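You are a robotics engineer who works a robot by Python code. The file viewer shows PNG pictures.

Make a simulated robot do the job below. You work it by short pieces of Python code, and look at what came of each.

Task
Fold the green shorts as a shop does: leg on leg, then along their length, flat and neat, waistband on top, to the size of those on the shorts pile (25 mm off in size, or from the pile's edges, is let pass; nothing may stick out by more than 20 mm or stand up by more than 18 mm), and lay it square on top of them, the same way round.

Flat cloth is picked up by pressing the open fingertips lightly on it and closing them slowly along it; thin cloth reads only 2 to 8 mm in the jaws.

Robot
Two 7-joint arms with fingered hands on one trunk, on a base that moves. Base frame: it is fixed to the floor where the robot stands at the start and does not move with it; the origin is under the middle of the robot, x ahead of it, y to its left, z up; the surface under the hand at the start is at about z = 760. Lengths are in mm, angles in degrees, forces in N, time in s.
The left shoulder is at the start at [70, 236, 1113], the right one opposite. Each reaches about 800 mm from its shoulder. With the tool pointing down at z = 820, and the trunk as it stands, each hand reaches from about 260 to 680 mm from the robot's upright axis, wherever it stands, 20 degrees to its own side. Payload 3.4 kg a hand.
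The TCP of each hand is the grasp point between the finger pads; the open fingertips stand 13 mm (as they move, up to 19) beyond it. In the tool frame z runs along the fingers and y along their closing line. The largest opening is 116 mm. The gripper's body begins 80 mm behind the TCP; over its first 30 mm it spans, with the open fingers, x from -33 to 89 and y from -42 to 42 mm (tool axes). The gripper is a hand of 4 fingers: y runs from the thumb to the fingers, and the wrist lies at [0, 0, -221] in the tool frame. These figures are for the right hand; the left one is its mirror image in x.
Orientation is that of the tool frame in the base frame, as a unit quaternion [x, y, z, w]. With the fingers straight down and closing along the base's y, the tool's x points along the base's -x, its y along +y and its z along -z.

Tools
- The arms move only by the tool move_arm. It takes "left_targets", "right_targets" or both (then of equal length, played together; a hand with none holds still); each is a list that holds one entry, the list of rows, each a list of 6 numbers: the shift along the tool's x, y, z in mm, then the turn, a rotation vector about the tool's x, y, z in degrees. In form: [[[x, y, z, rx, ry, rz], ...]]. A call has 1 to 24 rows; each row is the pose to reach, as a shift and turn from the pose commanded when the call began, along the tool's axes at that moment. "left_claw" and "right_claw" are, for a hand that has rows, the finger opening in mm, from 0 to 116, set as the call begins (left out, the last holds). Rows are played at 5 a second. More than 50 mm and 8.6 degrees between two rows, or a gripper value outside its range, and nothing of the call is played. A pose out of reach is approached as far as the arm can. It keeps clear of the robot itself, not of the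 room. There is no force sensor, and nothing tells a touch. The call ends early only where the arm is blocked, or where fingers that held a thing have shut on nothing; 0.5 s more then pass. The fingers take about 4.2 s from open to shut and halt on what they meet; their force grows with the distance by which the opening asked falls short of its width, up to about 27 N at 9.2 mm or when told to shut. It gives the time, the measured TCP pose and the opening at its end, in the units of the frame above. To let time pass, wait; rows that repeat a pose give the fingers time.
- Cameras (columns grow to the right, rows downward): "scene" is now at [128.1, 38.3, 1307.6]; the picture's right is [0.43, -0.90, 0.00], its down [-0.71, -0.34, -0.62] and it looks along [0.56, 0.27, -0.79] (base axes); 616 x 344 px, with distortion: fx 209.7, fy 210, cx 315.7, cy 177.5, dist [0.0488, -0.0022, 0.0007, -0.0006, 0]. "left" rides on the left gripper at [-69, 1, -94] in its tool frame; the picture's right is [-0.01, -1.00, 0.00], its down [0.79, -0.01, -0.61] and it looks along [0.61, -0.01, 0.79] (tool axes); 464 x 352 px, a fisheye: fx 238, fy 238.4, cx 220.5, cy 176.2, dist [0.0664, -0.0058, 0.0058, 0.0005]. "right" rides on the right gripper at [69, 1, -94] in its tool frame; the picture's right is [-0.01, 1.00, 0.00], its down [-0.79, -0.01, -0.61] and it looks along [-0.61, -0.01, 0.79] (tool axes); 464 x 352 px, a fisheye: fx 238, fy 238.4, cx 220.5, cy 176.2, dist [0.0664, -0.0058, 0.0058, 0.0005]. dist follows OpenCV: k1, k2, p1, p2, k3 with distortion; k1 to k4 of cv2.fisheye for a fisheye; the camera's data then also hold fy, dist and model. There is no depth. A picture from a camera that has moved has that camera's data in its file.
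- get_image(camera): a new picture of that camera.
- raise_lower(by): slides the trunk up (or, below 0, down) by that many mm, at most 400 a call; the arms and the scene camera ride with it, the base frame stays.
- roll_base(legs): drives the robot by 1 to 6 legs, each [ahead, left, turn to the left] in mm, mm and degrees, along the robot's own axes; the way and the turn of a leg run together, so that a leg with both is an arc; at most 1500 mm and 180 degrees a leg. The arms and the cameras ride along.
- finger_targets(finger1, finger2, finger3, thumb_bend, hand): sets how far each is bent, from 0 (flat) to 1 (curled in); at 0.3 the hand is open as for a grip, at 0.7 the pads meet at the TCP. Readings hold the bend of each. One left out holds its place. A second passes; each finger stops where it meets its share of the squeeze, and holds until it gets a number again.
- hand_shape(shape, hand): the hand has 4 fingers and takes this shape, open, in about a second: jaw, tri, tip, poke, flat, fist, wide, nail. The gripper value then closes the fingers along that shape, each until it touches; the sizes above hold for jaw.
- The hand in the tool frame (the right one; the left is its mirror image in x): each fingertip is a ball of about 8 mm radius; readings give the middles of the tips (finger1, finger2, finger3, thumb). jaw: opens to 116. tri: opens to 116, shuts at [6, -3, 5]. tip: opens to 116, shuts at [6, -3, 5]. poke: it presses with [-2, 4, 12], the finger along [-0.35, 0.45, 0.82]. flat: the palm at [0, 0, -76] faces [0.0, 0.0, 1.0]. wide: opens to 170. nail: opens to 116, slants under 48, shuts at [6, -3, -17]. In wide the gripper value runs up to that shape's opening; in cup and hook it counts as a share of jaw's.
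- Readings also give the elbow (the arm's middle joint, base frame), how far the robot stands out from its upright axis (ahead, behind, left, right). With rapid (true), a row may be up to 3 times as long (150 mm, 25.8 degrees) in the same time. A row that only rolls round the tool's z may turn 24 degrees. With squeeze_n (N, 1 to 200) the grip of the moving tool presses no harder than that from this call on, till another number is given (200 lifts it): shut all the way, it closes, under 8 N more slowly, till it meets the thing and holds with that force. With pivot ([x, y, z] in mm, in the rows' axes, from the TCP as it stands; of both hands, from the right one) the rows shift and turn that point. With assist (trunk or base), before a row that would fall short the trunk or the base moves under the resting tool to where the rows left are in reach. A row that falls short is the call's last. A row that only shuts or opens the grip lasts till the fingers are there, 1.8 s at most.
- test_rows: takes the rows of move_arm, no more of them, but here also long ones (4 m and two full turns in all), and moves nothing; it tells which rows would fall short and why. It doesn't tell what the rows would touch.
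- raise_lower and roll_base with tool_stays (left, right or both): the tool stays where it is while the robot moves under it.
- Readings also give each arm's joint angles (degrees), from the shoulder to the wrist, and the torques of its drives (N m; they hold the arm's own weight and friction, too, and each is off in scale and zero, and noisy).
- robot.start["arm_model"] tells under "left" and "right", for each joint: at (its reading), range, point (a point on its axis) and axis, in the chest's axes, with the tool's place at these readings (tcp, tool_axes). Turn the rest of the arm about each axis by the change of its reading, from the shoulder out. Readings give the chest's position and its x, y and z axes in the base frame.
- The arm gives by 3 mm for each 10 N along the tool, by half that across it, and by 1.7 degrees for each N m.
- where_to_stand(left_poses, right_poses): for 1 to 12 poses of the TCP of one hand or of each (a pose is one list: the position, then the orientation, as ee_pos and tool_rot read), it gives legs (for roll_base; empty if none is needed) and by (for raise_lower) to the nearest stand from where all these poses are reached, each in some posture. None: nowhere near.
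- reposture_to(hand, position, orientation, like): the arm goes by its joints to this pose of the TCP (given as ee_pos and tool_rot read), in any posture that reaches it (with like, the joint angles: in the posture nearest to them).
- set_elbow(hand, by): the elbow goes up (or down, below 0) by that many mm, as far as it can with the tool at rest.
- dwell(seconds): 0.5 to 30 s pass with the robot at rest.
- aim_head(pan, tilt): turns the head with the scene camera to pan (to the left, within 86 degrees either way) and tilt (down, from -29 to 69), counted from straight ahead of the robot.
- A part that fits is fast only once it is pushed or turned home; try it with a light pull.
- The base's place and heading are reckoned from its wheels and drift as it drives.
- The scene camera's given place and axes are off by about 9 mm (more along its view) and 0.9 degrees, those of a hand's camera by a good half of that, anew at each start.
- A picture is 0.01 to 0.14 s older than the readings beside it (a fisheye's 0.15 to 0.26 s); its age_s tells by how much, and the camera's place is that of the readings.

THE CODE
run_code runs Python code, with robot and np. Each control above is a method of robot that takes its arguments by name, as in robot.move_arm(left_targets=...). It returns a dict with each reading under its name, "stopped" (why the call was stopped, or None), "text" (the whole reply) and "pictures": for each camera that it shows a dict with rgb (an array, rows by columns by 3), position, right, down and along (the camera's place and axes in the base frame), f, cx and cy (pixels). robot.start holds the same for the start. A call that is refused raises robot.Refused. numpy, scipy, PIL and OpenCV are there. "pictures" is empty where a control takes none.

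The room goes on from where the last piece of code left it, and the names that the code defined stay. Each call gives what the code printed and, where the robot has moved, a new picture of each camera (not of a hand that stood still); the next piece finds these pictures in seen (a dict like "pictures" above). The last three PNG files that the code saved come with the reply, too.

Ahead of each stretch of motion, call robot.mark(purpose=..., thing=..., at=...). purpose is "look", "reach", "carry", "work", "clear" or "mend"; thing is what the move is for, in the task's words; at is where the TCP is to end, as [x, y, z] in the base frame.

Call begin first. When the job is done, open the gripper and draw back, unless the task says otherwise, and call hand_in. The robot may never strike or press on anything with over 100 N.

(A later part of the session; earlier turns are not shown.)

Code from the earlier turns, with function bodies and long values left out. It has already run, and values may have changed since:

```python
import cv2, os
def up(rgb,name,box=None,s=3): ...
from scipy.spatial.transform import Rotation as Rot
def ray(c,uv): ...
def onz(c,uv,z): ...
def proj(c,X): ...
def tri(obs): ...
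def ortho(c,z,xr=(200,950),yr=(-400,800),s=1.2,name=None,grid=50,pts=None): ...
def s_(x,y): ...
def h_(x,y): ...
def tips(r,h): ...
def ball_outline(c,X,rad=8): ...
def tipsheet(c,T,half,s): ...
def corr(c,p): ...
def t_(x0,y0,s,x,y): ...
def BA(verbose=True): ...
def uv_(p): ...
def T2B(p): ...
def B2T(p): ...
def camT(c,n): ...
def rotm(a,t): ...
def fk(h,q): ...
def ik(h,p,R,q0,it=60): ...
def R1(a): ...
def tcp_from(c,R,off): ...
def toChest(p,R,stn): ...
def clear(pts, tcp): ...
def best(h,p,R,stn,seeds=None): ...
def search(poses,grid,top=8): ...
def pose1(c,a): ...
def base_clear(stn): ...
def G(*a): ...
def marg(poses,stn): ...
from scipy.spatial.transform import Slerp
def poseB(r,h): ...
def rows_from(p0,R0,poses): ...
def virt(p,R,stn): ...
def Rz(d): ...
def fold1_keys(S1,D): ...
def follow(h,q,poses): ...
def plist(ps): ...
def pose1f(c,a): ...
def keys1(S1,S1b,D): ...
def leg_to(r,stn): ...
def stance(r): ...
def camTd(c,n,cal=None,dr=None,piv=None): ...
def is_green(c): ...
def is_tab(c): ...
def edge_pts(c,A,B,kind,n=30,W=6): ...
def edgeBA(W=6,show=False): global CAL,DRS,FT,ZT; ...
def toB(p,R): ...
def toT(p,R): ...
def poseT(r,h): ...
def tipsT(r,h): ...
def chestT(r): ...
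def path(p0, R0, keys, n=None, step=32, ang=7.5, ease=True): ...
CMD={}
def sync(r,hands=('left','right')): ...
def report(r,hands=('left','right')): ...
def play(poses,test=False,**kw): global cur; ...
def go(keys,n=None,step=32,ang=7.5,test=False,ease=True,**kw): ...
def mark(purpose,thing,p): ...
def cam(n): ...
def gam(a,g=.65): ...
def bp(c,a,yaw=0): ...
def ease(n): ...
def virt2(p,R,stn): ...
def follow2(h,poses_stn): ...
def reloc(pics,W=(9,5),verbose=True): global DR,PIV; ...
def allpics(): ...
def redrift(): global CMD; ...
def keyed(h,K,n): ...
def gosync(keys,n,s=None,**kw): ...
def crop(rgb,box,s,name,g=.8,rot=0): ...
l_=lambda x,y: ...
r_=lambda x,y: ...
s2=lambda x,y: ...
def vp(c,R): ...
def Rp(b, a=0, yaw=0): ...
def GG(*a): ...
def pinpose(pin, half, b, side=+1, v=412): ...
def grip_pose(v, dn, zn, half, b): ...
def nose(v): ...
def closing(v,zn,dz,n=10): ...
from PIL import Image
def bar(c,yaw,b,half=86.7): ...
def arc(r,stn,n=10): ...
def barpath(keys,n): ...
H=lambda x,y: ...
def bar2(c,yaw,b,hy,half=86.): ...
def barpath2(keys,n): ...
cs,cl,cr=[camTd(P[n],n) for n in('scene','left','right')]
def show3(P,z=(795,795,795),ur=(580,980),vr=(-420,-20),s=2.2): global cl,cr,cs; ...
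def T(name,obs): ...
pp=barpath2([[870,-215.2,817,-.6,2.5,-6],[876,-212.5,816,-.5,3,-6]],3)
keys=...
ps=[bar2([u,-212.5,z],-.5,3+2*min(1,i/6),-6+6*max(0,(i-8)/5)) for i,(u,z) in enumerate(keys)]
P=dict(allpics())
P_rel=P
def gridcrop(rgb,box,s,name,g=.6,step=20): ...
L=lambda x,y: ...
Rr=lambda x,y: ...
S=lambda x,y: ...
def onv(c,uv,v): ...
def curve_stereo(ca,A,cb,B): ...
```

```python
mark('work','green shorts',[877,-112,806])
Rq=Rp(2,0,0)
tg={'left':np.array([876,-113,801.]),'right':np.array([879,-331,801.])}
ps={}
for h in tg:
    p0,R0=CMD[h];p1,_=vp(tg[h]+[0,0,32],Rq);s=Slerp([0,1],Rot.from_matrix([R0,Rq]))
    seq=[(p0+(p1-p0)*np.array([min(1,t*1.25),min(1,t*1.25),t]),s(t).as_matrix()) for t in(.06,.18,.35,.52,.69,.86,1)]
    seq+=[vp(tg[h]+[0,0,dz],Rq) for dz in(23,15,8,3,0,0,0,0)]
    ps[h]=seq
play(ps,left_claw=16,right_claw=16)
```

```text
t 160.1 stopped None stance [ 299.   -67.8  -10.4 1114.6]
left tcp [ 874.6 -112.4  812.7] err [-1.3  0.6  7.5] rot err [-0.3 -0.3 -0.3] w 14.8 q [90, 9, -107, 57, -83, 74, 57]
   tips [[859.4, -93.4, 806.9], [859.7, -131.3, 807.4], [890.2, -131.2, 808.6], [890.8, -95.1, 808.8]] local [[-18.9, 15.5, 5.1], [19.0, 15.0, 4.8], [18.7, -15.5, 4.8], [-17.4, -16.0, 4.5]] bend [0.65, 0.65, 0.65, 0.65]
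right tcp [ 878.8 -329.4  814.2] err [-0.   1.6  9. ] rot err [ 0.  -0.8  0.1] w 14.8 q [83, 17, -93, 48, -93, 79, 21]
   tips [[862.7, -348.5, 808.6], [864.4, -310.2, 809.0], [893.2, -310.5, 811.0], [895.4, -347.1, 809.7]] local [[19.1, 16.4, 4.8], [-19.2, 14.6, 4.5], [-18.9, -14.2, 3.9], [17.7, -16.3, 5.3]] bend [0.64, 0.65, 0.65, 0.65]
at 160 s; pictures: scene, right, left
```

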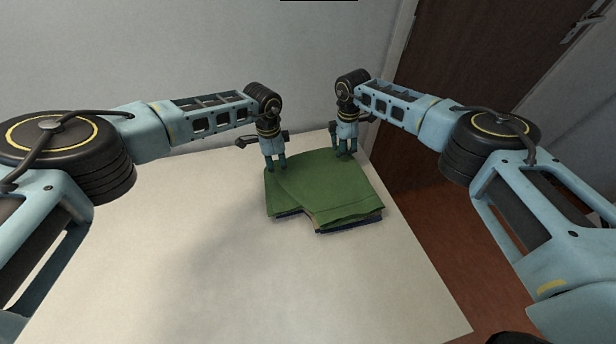

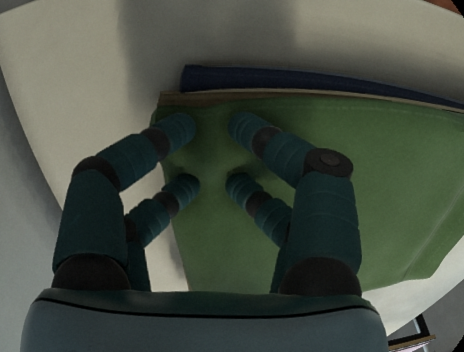

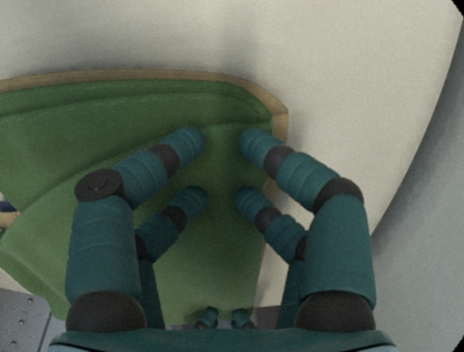

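```python
mark('work','green shorts',[872,-150,866])
ps={}
for h,v1 in(('left',-150),('right',-292)):
    ps[h]=[vp(tg[h]+[du,(v1-tg[h][1])*t,dz],Rq) for du,t,dz in((0,0,8),(0,0,18),(0,.05,32),(-1,.35,47),(-3,.8,58),(-4,1,61))]
play(ps)
P=dict(allpics());cs,cl,cr=[camTd(P[n],n) for n in('scene','left','right')]
gridcrop(P['left']['rgb'],(0,20,320,340),3.4,'a.png')
gridcrop(P['right']['rgb'],(144,0,464,320),3.4,'b.png',g=.55)
crop(P['scene']['rgb'],(255,135,395,245),8,'c.png',g=.65)
```

```text
t 162.4 stopped None stance [ 299.   -67.8  -10.4 1115.5]
left tcp [ 871.6 -149.3  866.6] err [-0.2  0.7  0.4] rot err [ 0.1  0.1 -0.3] w 16.3 q [95, 3, -105, 52, -79, 80, 58]
   tips [[856.1, -129.5, 861.5], [854.8, -168.1, 860.8], [887.1, -167.8, 862.4], [887.8, -132.0, 862.6]] local [[-19.8, 15.8, 4.6], [18.8, 16.9, 5.2], [18.4, -15.4, 4.7], [-17.4, -16.0, 4.5]] bend [0.64, 0.64, 0.65, 0.64]
right tcp [ 874.8 -290.9  866.7] err [-0.   1.1  0.5] rot err [-0.2 -0.1  0.1] w 16.3 q [88, 16, -91, 54, -92, 85, 28]
   tips [[858.7, -310.1, 861.4], [859.0, -271.8, 861.0], [890.4, -271.5, 862.2], [891.3, -308.6, 862.1]] local [[19.1, 16.4, 4.8], [-19.2, 16.0, 5.0], [-19.4, -15.4, 5.0], [17.7, -16.3, 5.3]] bend [0.64, 0.64, 0.64, 0.64]
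at 162 s; pictures: scene, right, left, a.png, b.png, c.png
```

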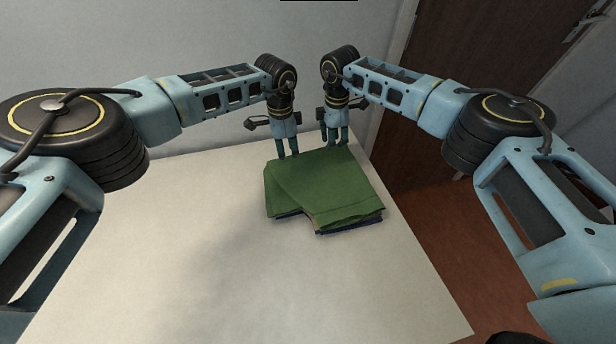

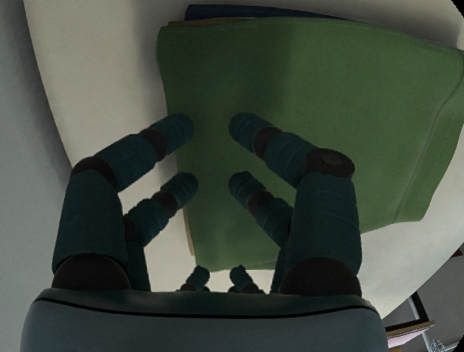

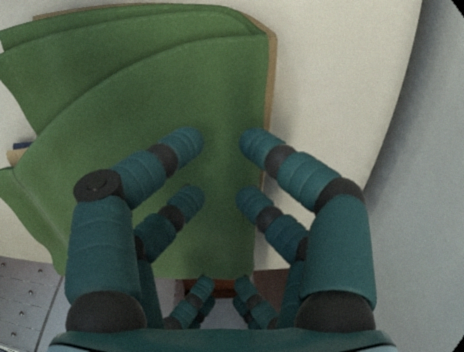

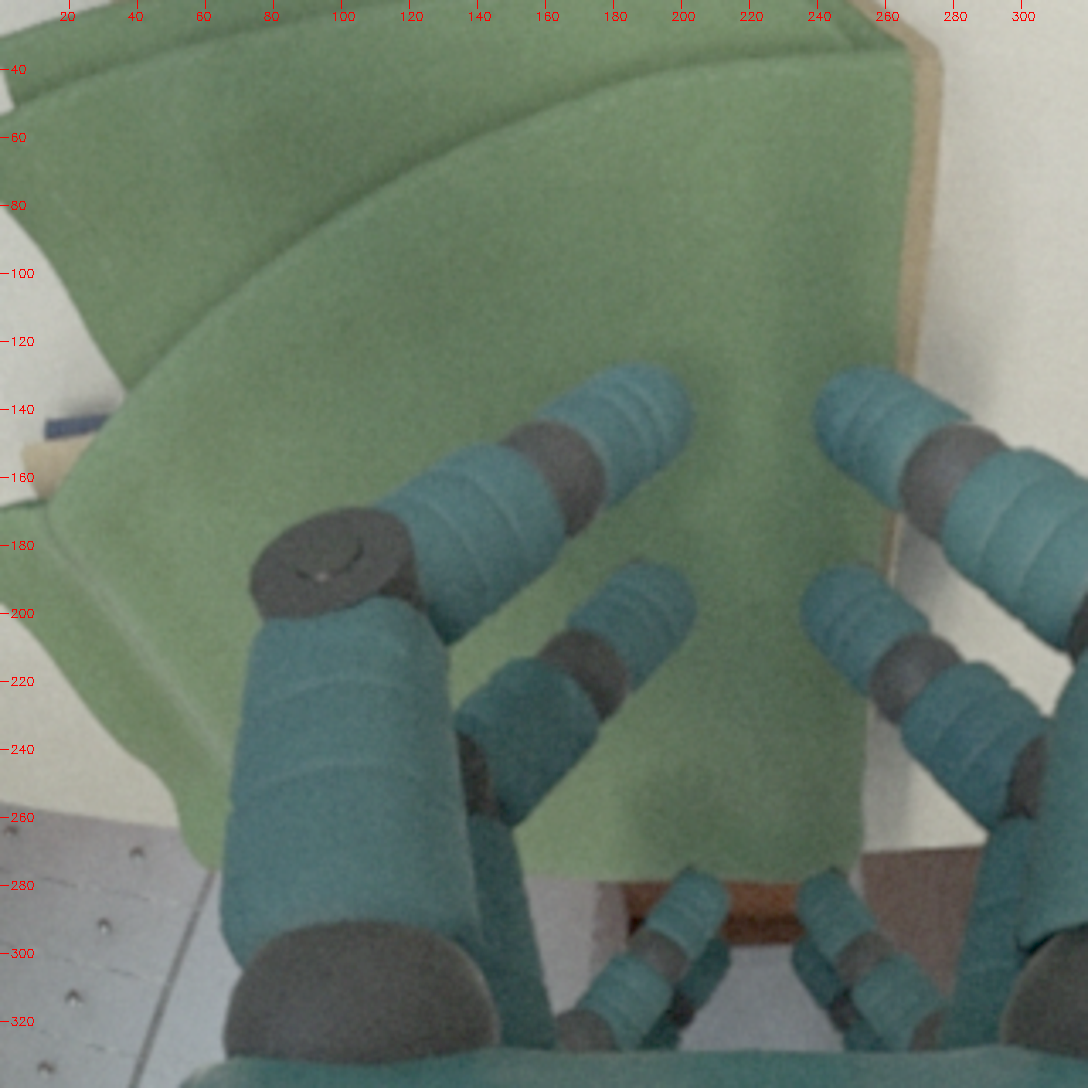

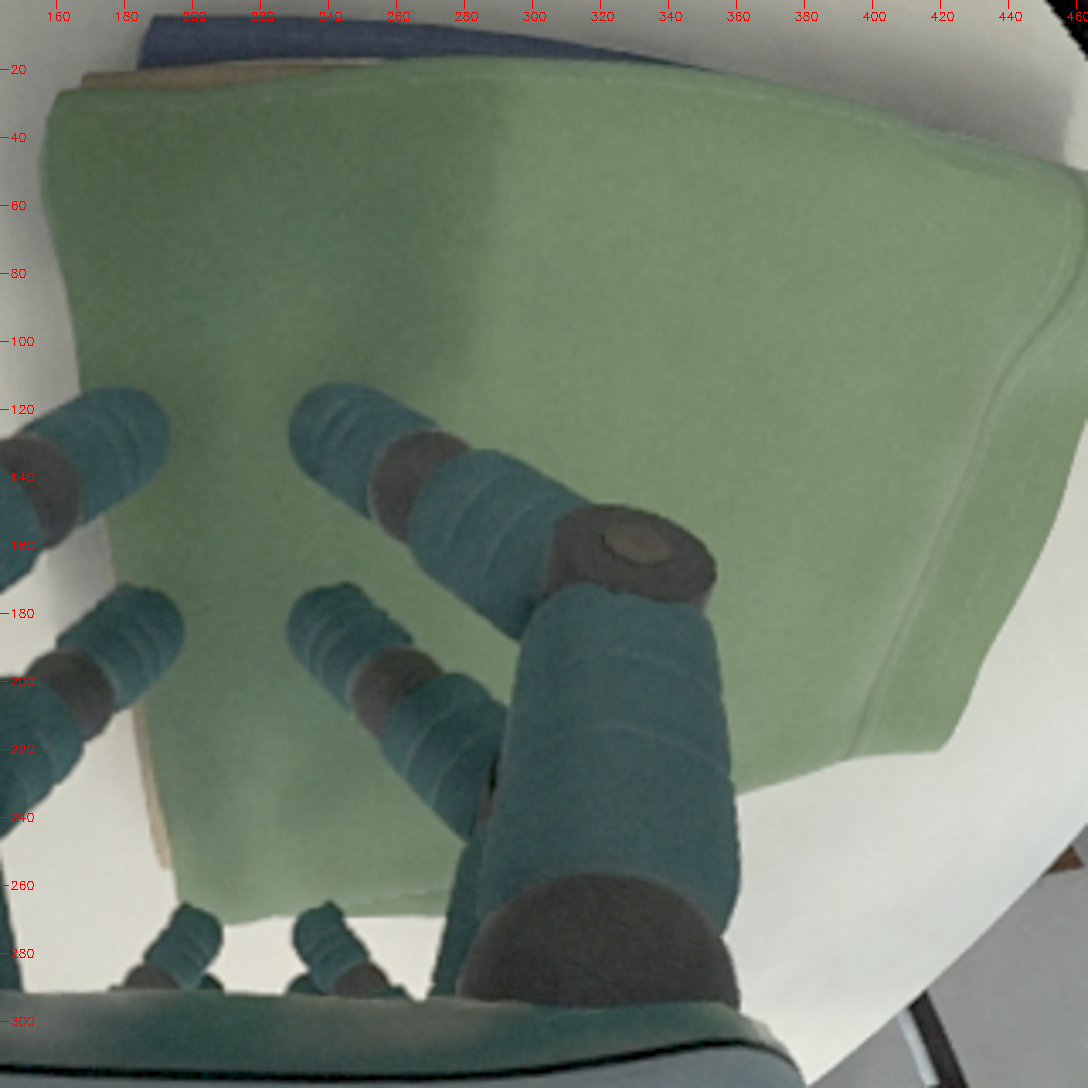

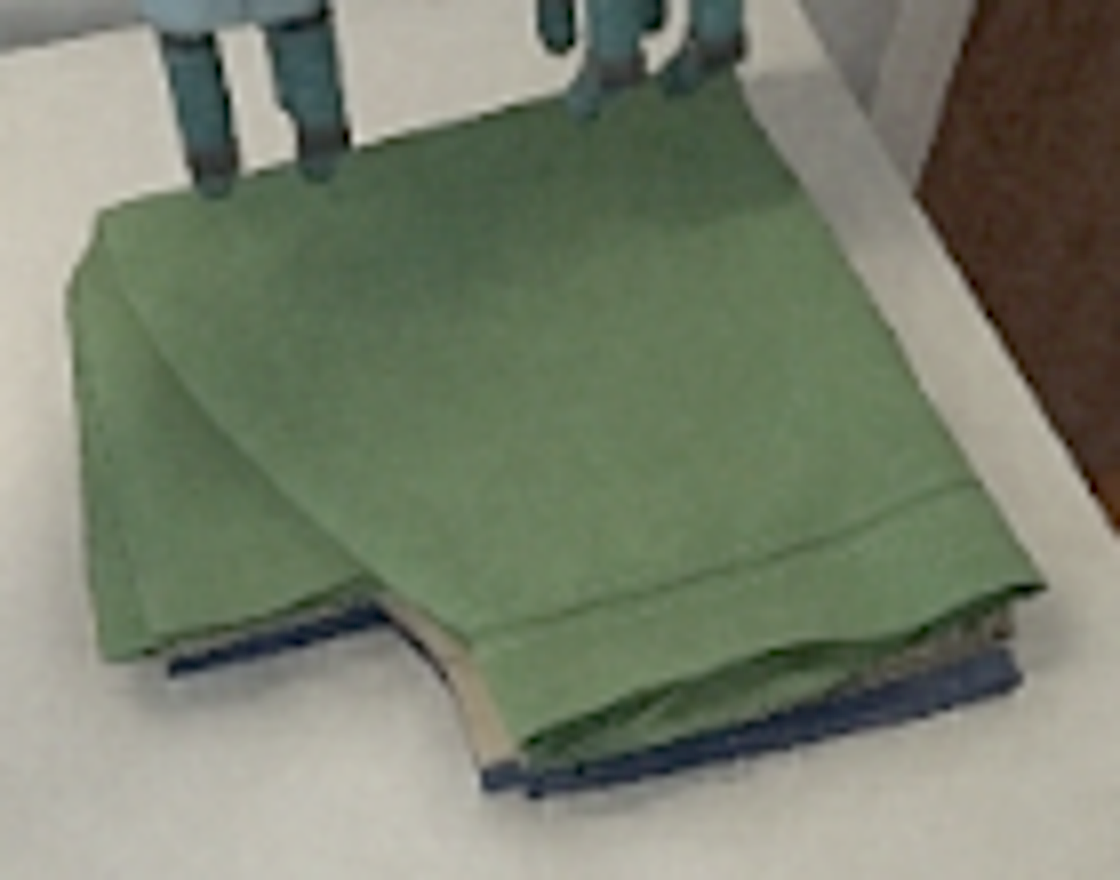

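```python
L=lambda x,y:(x/3.4-.5,20+y/3.4-.5);Rr=lambda x,y:(144+x/3.4-.5,y/3.4-.5)
print('nose left top',onv(cr,Rr(232,923),-89).round(1),onv(cr,Rr(300,914),-89).round(1))
print('nose right top',[onv(cl,L(770,884),v).round(1) for v in(-345,-355)])
for x,y in((215,872),(560,880),(650,881)): print('right edge',[onv(cl,L(x,y),v).round(1) for v in(-345,-355)])
T('tan corner nose left',[(cl,L(938,52)),(cr,Rr(162,866))])
T('seam left',[(cl,L(46,505)),(cr,Rr(848,757))])
print('seam');curve_stereo(cl,[L(*p) for p in[(60,545),(100,590),(140,645),(180,700),(220,752)]],cr,[Rr(*p) for p in[(1080,200),(1082,250),(1065,295),(1030,340),(1000,380),(980,430),(958,500),(930,565),(900,635),(870,710),(848,757)]])
print('edge');curve_stereo(cl,[L(*p) for p in[(5,605),(50,650),(90,705),(130,750),(165,780),(178,820)]],cr,[Rr(*p) for p in[(1088,420),(1075,460),(1055,515),(1025,580),(990,645),(965,705),(942,748)]])
```

```text
nose left top [881.  -89.  811.3] [855.4 -89.  806.7]
nose right top [array([ 877.9, -345. ,  816.5]), array([ 878.3, -355. ,  811.2])]
right edge [array([ 655.9, -345. ,  824.1]), array([ 648.1, -355. ,  819.1])]
right edge [array([ 800.5, -345. ,  815.1]), array([ 798. , -355. ,  809.7])]
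right edge [array([ 834. , -345. ,  814.8]), array([ 832.8, -355. ,  809.4])]
tan corner nose left [910.7 -85.3 784. ] [0.2, 0.2]
seam left [ 670.5 -177.3  808.3] [1.6, 1.6]
seam
   [ 670.5 -190.4  808.8] 0.06
   [ 665.7 -215.3  800. ] 0.05
   [ 667.2 -241.   798.5] 0.08
   [ 665.9 -272.   795.2] 0.12
   [ 674.5 -295.1  800. ] 0.06
edge
   [ 636.8 -209.2  814.8] 0.17
   [ 623.9 -242.9  801.2] 0.03
   [ 633.7 -264.5  807. ] 0.14
   [ 636.1 -290.9  806. ] 0.05
   [ 644.9 -306.8  807.2] 2.51
   [ 670.  -295.6  830.8] 0.07
at 162 s; pictures: none, as the robot has not moved
```

```python
def hop(h,c0,c1,zt,n,R):
    # fingertip-centre path: up from c0, across at zt, straight down on c1
    c0,c1=np.array(c0,float),np.array(c1,float);out=[]
    for t in ease(n):
        p=c0+(c1-c0)*t;out.append(vp([p[0],p[1],c0[2]+(zt-c0[2])*t],R))
    out+=[vp([c1[0],c1[1],c1[2]+(zt-c1[2])*f],R) for f in(.65,.35,.12,0,0,0)]
    return out
def up(c,zt,R): return [vp([c[0],c[1],c[2]+(zt-c[2])*f],R) for f in(.2,.55,.9)]
cc={h:CMD[h][0]+CMD[h][1]@[0,0,4.2] for h in CMD}
mark('work','green shorts',[878,-183,809])
A={'left':[878,-183,804.5],'right':[738,-334,804.5]};B={'left':[880,-256,804.5],'right':[667,-334,801]}
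ps={h:hop(h,cc[h],A[h],840,6,Rq)+up(A[h],842,Rq)+hop(h,[*A[h][:2],844],B[h],842,3,Rq) for h in A}
print(len(ps['left']))
play(ps)
```

```text
24
TEST left hand would fall short: row 17, 18, 19, 20, 21, 22, 23, 24 (row 17: the arm is stretched; short by 38.0 mm and 0.0 degrees; no clear posture reaches the last pose from here; it does with the base 100.0 mm ahead and 0.0 to the left; it does with the tool turned by [-17.0, -25.0, -1.0] degrees about the base axes; with assist the robot looks for a place from which the rows are in reach)
left fingertips at the last pose, as now bent (base frame): [[893.0, -56.0, 804.0], [899.0, -94.0, 804.0], [931.0, -87.0, 805.0], [924.0, -51.0, 805.0]]
right fingertips at the last pose, as now bent (base frame): [[707.0, -212.0, 800.0], [698.0, -175.0, 800.0], [731.0, -168.0, 801.0], [738.0, -204.0, 801.0]]
at 162 s; pictures: scene
```

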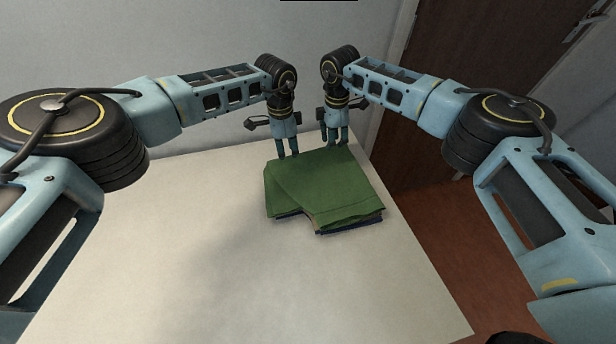

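```python
mark('work','green shorts',[878,-180,809])
A={'left':[878,-180,804.5],'right':[822,-334,804.5]};B={'left':[656,-211,801],'right':[880,-254,804.5]}
ps={h:hop(h,cc[h],A[h],840,4,Rq)+up(A[h],842,Rq) for h in A}
r=play(ps)
if r is not None:
    mark('work','green shorts',[656,-211,805])
    pl=hop('left',[*A['left'][:2],842],B['left'],842,8,Rq)+up(B['left'],842,Rq)
    pr=[vp([*A['right'][:2],z],Rq) for z in(841,843,844,844)]+hop('right',[*A['right'][:2],844],B['right'],842,4,Rq)+up(B['right'],842,Rq)
    play({'left':pl,'right':pr})
```

```text
t 166.2 stopped None stance [ 299.   -67.8  -10.4 1113.8]
left tcp [ 877.5 -179.1  842.9] err [-0.4  0.9  0.5] rot err [ 0.1  0.  -0.1] w 13.7 q [90, -7, -105, 36, -79, 80, 53]
   tips [[861.9, -159.3, 837.8], [861.0, -197.9, 837.2], [893.0, -197.5, 838.7], [893.8, -159.4, 838.5]] local [[-19.8, 15.8, 4.6], [18.8, 16.6, 5.1], [18.4, -15.4, 4.7], [-19.7, -16.1, 5.0]] bend [0.65, 0.64, 0.65, 0.65]
right tcp [ 821.4 -333.7  842.7] err [-0.4  0.3  0.3] rot err [-0.2 -0.1  0.1] w 16.3 q [87, 32, -94, 77, -92, 82, 34]
   tips [[805.2, -352.9, 837.4], [805.8, -314.9, 836.5], [837.0, -314.3, 838.2], [837.6, -351.8, 839.1]] local [[19.1, 16.4, 4.8], [-18.9, 15.8, 5.6], [-19.4, -15.4, 5.0], [18.1, -16.0, 4.3]] bend [0.64, 0.64, 0.64, 0.64]
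t 171.0 stopped None stance [ 299.   -67.8  -10.4 1114.1]
left tcp [ 655.9 -209.8  842.6] err [0.  1.2 0.5] rot err [ 0.1  0.1 -0.3] w 16.7 q [100, 1, -107, 94, -84, 73, 101]
   tips [[640.3, -189.9, 837.5], [639.3, -228.5, 836.9], [671.3, -228.2, 838.4], [672.4, -193.1, 839.8]] local [[-19.8, 15.8, 4.6], [18.8, 16.6, 5.1], [18.4, -15.4, 4.7], [-16.8, -16.4, 3.4]] bend [0.64, 0.64, 0.64, 0.64]
right tcp [ 880.3 -253.   842.9] err [0.4 1.  0.5] rot err [-0.2 -0.1  0.1] w 16.3 q [86, 9, -93, 48, -92, 83, 29]
   tips [[864.1, -272.1, 837.6], [864.7, -234.1, 836.7], [895.8, -233.6, 838.4], [896.4, -271.1, 839.3]] local [[19.1, 16.4, 4.8], [-18.9, 15.8, 5.6], [-19.4, -15.4, 5.0], [18.1, -16.0, 4.3]] bend [0.64, 0.64, 0.64, 0.64]
at 171 s; pictures: scene, right, left
```

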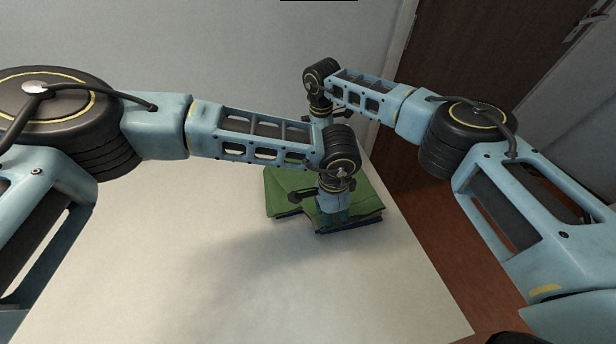

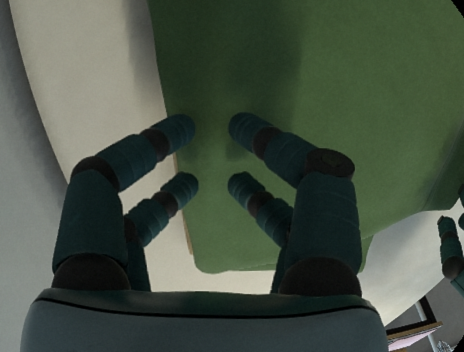

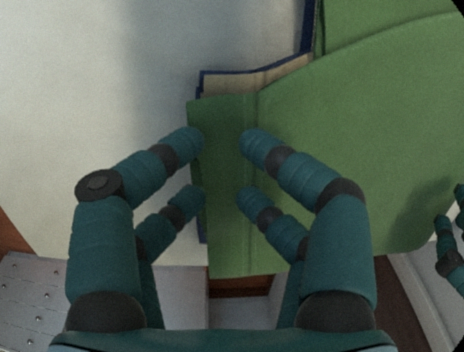

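```python
mark('work','green shorts',[667,-334,805])
Cp=[667,-334,801]
pr=hop('right',[*B['right'][:2],842],Cp,845,9,Rq)+up(Cp,842,Rq)+[vp([667,-332,z],Rq) for z in(856,868,873)]
n=len(pr);e=np.r_[ease(12),np.ones(n-12)]
c0=np.array([*B['left'][:2],842.]);c1=np.array([700,-10,872.])
pl=[vp(c0+(c1-c0)*np.array([t**2,t,min(1,2*t)]),Rq) for t in e]
play({'left':pl,'right':pr},left_claw=116)
P=dict(allpics());cs,cl,cr=[camTd(P[n],n) for n in('scene','left','right')]
gridcrop(P['left']['rgb'],(100,100,464,320),3.2,'a.png')
gridcrop(P['right']['rgb'],(0,0,320,320),3.4,'b.png',g=.55)
crop(P['scene']['rgb'],(255,135,395,245),8,'c.png',g=.65)
```

```text
t 175.8 stopped None stance [ 299.   -67.8  -10.4 1114.3]
left tcp [699.5  -9.1 876. ] err [-0.3  0.9 -0.2] rot err [ 0.1  0.1 -0.3] w 115.5 q [108, 44, -112, 124, -86, 75, 87]
   tips [[633.2, 10.5, 868.6], [633.9, -27.8, 869.3], [765.5, -27.7, 874.0], [765.7, 8.0, 873.4]] local [[-19.2, 66.6, 5.2], [19.0, 65.7, 4.5], [18.3, -66.0, 4.1], [-17.4, -66.0, 4.8]] bend [0.3, 0.3, 0.3, 0.3]
right tcp [ 666.3 -330.9  877.9] err [-0.5  1.1  0.7] rot err [-0.2 -0.1  0.1] w 16.3 q [91, 58, -94, 122, -93, 86, 53]
   tips [[650.1, -350.1, 872.6], [650.8, -312.1, 873.0], [681.9, -311.5, 873.4], [683.9, -349.7, 873.7]] local [[19.1, 16.4, 4.8], [-18.9, 15.7, 4.3], [-19.4, -15.4, 5.0], [18.8, -17.4, 4.9]] bend [0.64, 0.64, 0.64, 0.64]
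at 176 s; pictures: scene, right, left, a.png, b.png, c.png
```

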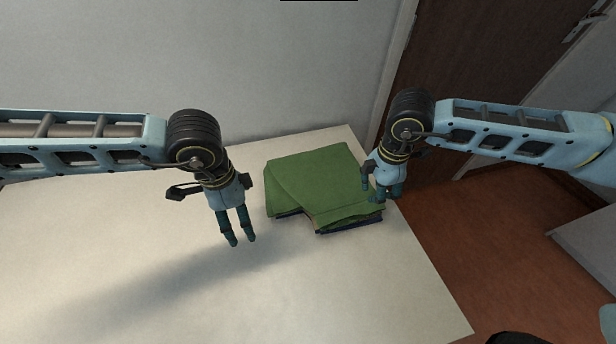

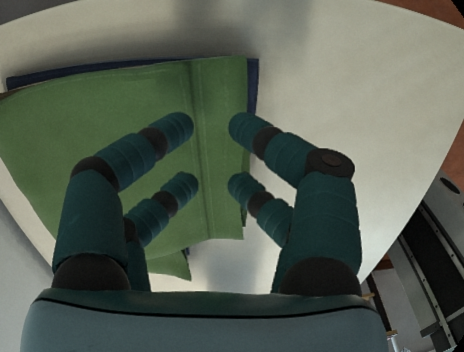

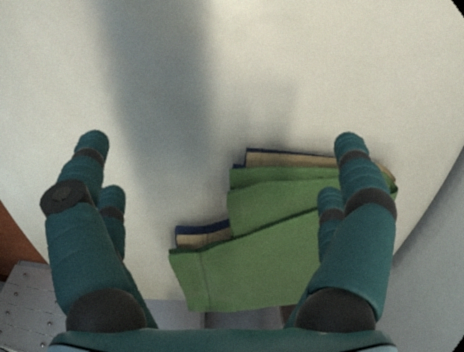

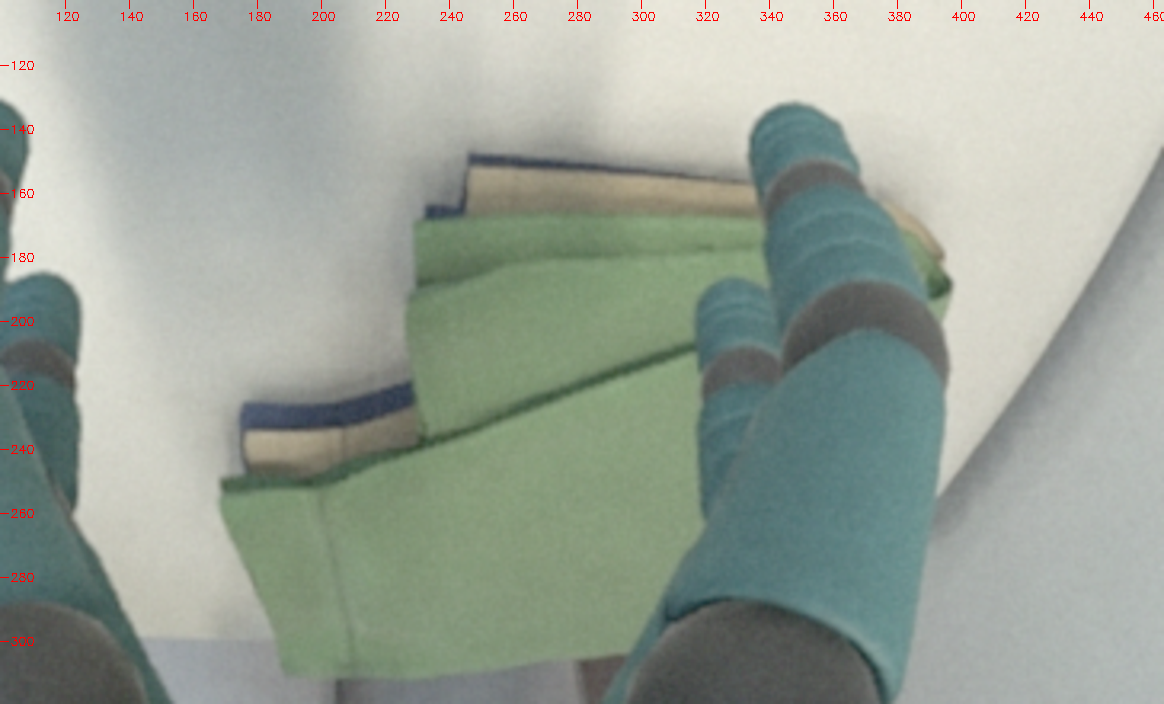

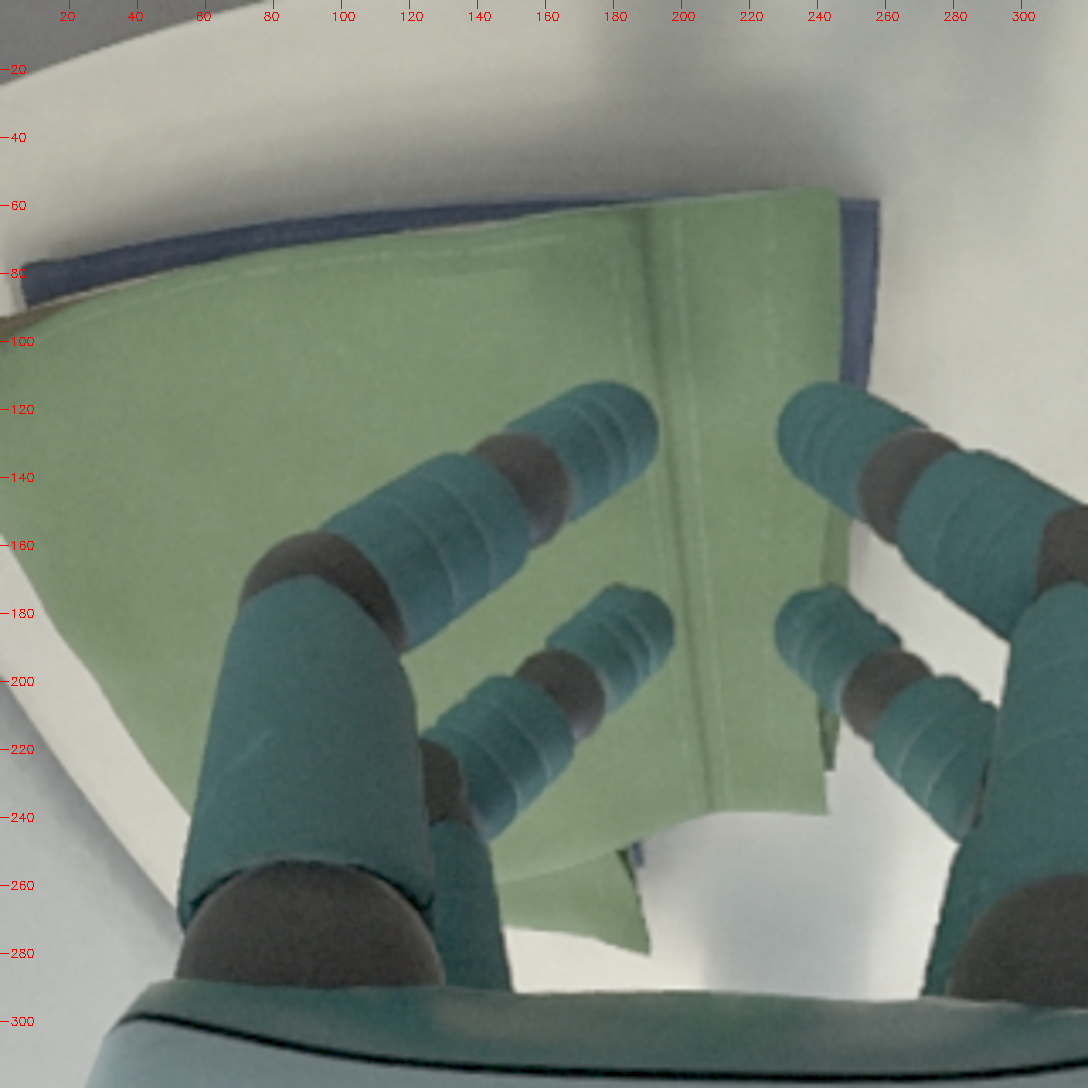

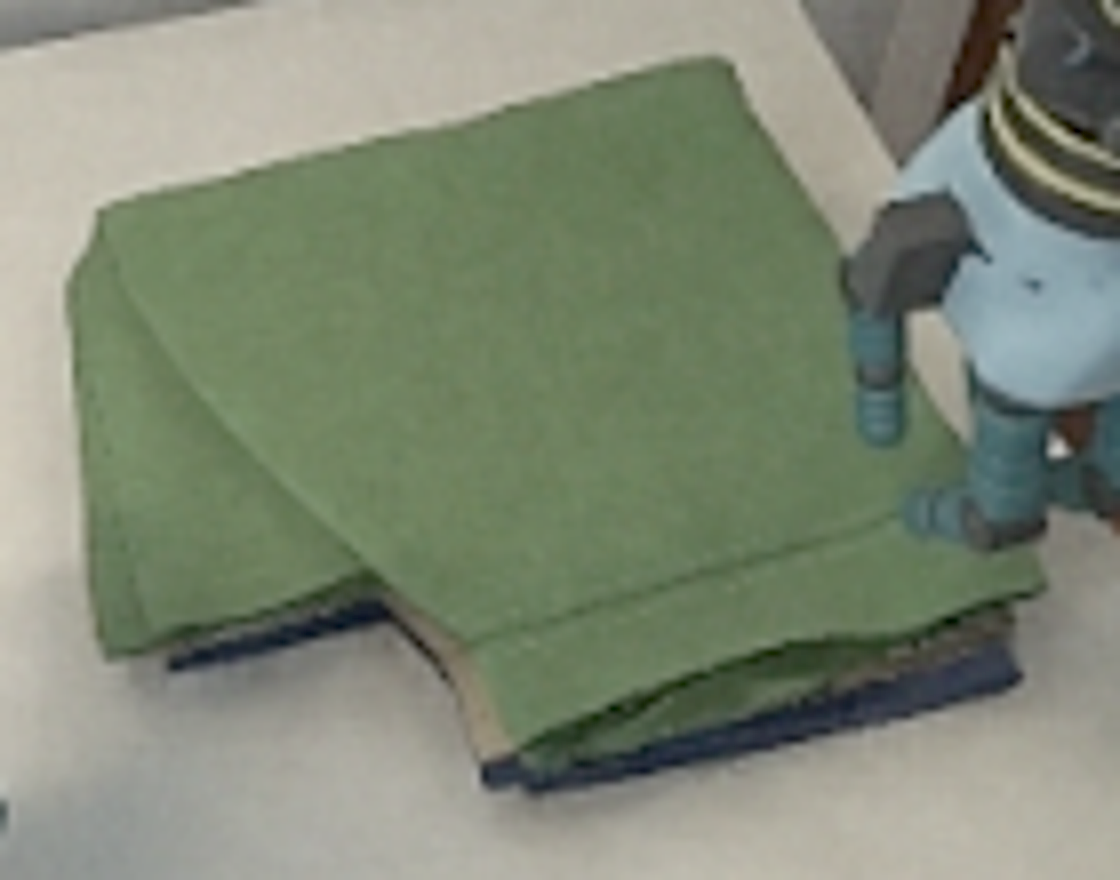

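```python
L=lambda x,y:(100+x/3.2-.5,100+y/3.2-.5);Rr=lambda x,y:(x/3.4-.5,y/3.4-.5)
T('wb top left',[(cl,L(221,495)),(cr,Rr(828,814))])
T('seam left',[(cl,L(321,488)),(cr,Rr(712,811))])
T('hem inner',[(cl,L(408,297)),(cr,Rr(650,955))])
T('wb right',[(cl,L(283,672)),(cr,Rr(838,200))])
for x,y in((290,675),(353,677),(420,678),(500,667),(620,654)): print('right edge',[onv(cl,L(x,y),v).round(1) for v in(-350,-360)])
print('edge L-R');curve_stereo(cl,[L(*p) for p in[(226,515),(238,545),(252,578),(262,605),(270,630),(277,655)]],cr,[Rr(*p) for p in[(838,200),(841,300),(841,380),(827,530),(822,580),(818,720),(828,814)]])
print('edge S-R');curve_stereo(cs,[S(*p) for p in[(524,750),(560,732),(620,703),(680,677),(740,657),(800,640),(860,638),(910,633),(950,618),(1000,603)]],cr,[Rr(*p) for p in[(838,200),(841,300),(841,380),(827,530),(822,580),(818,720),(828,814)]])
print('seam S-R');curve_stereo(cs,[S(*p) for p in[(475,640),(520,628),(600,606),(700,577),(800,545),(880,519)]],cr,[Rr(*p) for p in[(645,210),(655,340),(668,470),(680,580),(695,700),(712,811)]])
```

```text
wb top left [ 635.7 -177.1  806.2] [0.6, 0.6]
seam left [ 675.1 -174.8  804.2] [0.4, 0.4]
hem inner [705.9 -74.8 809.4] [0.4, 0.4]
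wb right [ 641.1 -372.1  800.8] [1.9, 1.9]
right edge [array([ 646. , -350. ,  811.1]), array([ 644.8, -360. ,  807.3])]
right edge [array([ 680.5, -350. ,  812.2]), array([ 680.2, -360. ,  808.4])]
right edge [array([ 717. , -350. ,  813.7]), array([ 717.5, -360. ,  809.9])]
right edge [array([ 761.4, -350. ,  809.5]), array([ 763. , -360. ,  805.7])]
right edge [array([ 830.5, -350. ,  808. ]), array([ 833.7, -360. ,  804.1])]
edge L-R
   [ 636.6 -189.1  807.5] 0.09
   [ 638.9 -207.4  810.2] 0.09
   [ 641.6 -231.7  812.5] 0.1
   [ 642.6 -258.   812.5] 0.09
   [ 643.1 -284.1  813.2] 0.03
   [ 641.5 -325.5  809.2] 0.22
edge S-R
   [ 635.8 -182.4  807.2] 0.05
   [ 637.1 -194.5  810.5] 0.08
   [ 639.5 -215.   814.5] 0.09
   [ 641.9 -235.8  816.5] 0.15
   [ 642.7 -256.4  817.8] 0.1
   [ 643.2 -277.2  817.5] 0.17
   [ 642.2 -299.2  809.2] 0.22
   [ 641.2 -317.5  805. ] 0.09
   [ 641.3 -331.1  808.5] 0.27
   [ 641.8 -349.4  808.8] 0.1
seam S-R
   [ 676.6 -177.8  807.5] 1.42
   [ 675.3 -192.8  810.5] 0.1
   [ 677.8 -221.6  806.5] 0.06
   [ 679.8 -258.   805. ] 0.04
   [ 680.8 -294.4  807.8] 0.1
   [ 681.1 -323.4  811.2] 0.01
at 176 s; pictures: none, as the robot has not moved
```

```python
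def sil(pic,u=900):
    c=camTd(pic,'scene');im=pic['rgb'].astype(float);g=im[...,1]/(im[...,0]+im[...,2]+1)*2;out=[]
    lum=im.sum(2)
    for x in range(270,348,5):
        y0=int(round(161-(x-268)*.245));col=lum[y0-5:y0+7,x];hi,lo=col[:2].mean(),col[-2:].mean()
        if hi-lo<150: continue
        y=y0-5-.5+np.clip((col-lo)/(hi-lo),0,1).sum();d=ray(c,(x,y))[0];X=c['position']+d*(u-c['position'][0])/d[0];out.append((int(X[1]),round(float(X[2]),1)))
    return out
print(sil(P_rel['scene']));print(sil(P['scene']))
a=np.array(Image.fromarray(P_rel['scene']['rgb']).crop((255,130,365,180)).resize((1100,500),Image.BICUBIC));b=np.array(Image.fromarray(P['scene']['rgb']).crop((255,130,365,180)).resize((1100,500),Image.BICUBIC))
Image.fromarray(gam(Image.fromarray(np.r_[a,b]),.65)).save('a.png')
```

```text
[(-114, 823.6), (-128, 813.7), (-161, 814.8), (-177, 812.8), (-194, 813.9), (-210, 816.1), (-227, 816.6), (-244, 818.2), (-261, 821.3), (-278, 822.4), (-295, 824.6), (-329, 827.6)]
[(-96, 808.5), (-112, 811.1), (-128, 809.6), (-144, 812.4), (-160, 813.0), (-177, 813.5), (-194, 814.9), (-210, 815.1), (-227, 814.3), (-244, 816.0), (-261, 818.6), (-278, 820.3), (-295, 820.8), (-313, 822.9), (-330, 823.8), (-348, 820.6)]
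at 176 s; pictures: a.png
```

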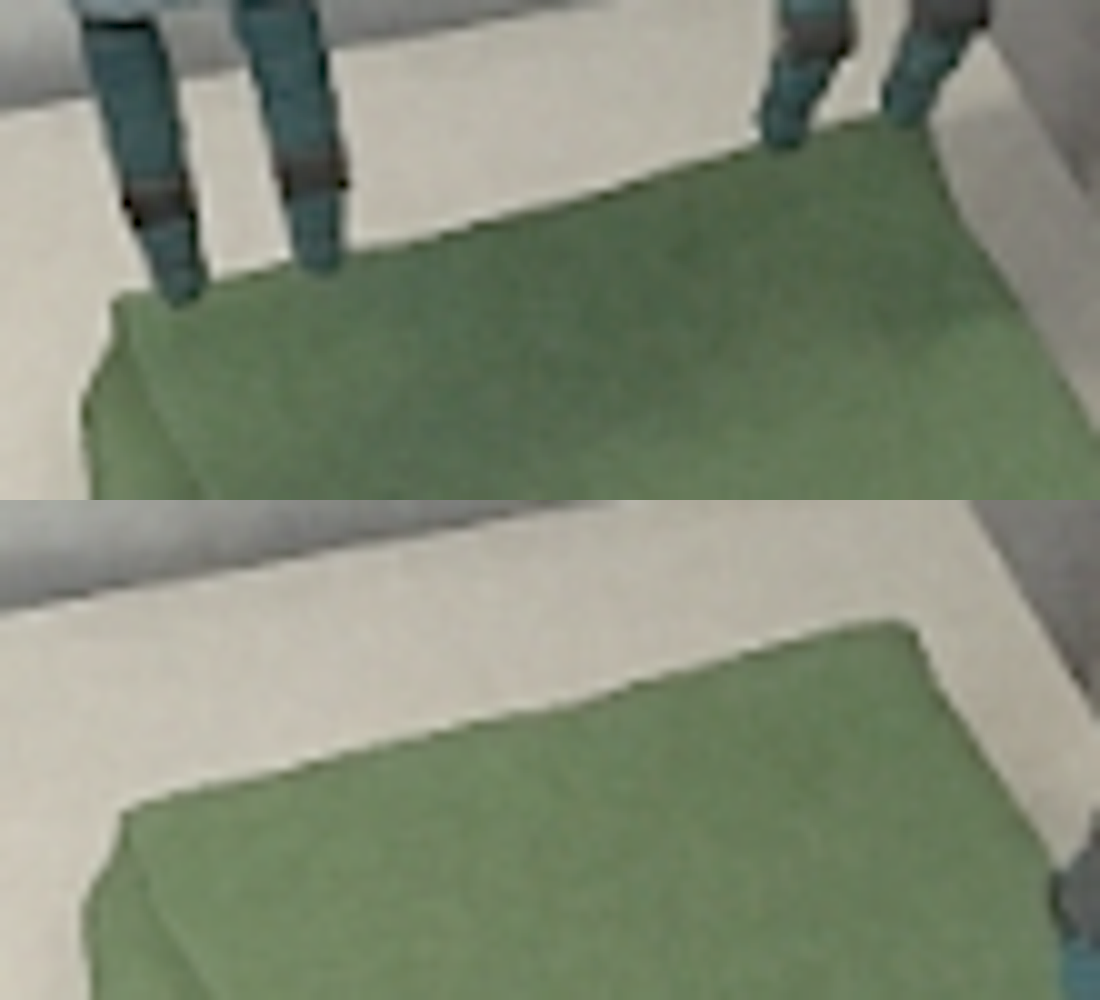

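```python
mark('work','green shorts',[663,-262,805])
c0=CMD['right'][0]+CMD['right'][1]@[0,0,4.2];D=[663,-262,800.5]
pr=hop('right',c0,D,842,5,Rq)+up(D,842,Rq)+[vp([661,v,z],Rq) for v,z in((-268,857),(-285,870),(-305,879),(-315,882))]
play({'right':pr})
P=dict(allpics());cs,cl,cr=[camTd(P[n],n) for n in('scene','left','right')]
gridcrop(P['left']['rgb'],(100,100,464,320),3.2,'a.png')
gridcrop(P['right']['rgb'],(0,0,320,320),3.4,'b.png',g=.55)
crop(P['scene']['rgb'],(255,135,395,245),8,'c.png',g=.65)
```

```text
t 180.0 stopped None stance [ 299.   -67.8  -10.4 1117.1]
right tcp [ 660.4 -313.8  887.1] err [-0.4  1.2  0.9] rot err [-0.2 -0.1  0.1] w 15.6 q [92, 56, -93, 123, -92, 87, 57]
   tips [[644.2, -332.9, 881.8], [644.9, -294.9, 882.2], [676.0, -294.4, 882.6], [677.1, -331.4, 882.2]] local [[19.1, 16.4, 4.8], [-18.9, 15.7, 4.3], [-19.4, -15.4, 5.0], [17.6, -16.5, 5.6]] bend [0.64, 0.65, 0.64, 0.65]
at 180 s; pictures: scene, right, a.png, b.png, c.png
```

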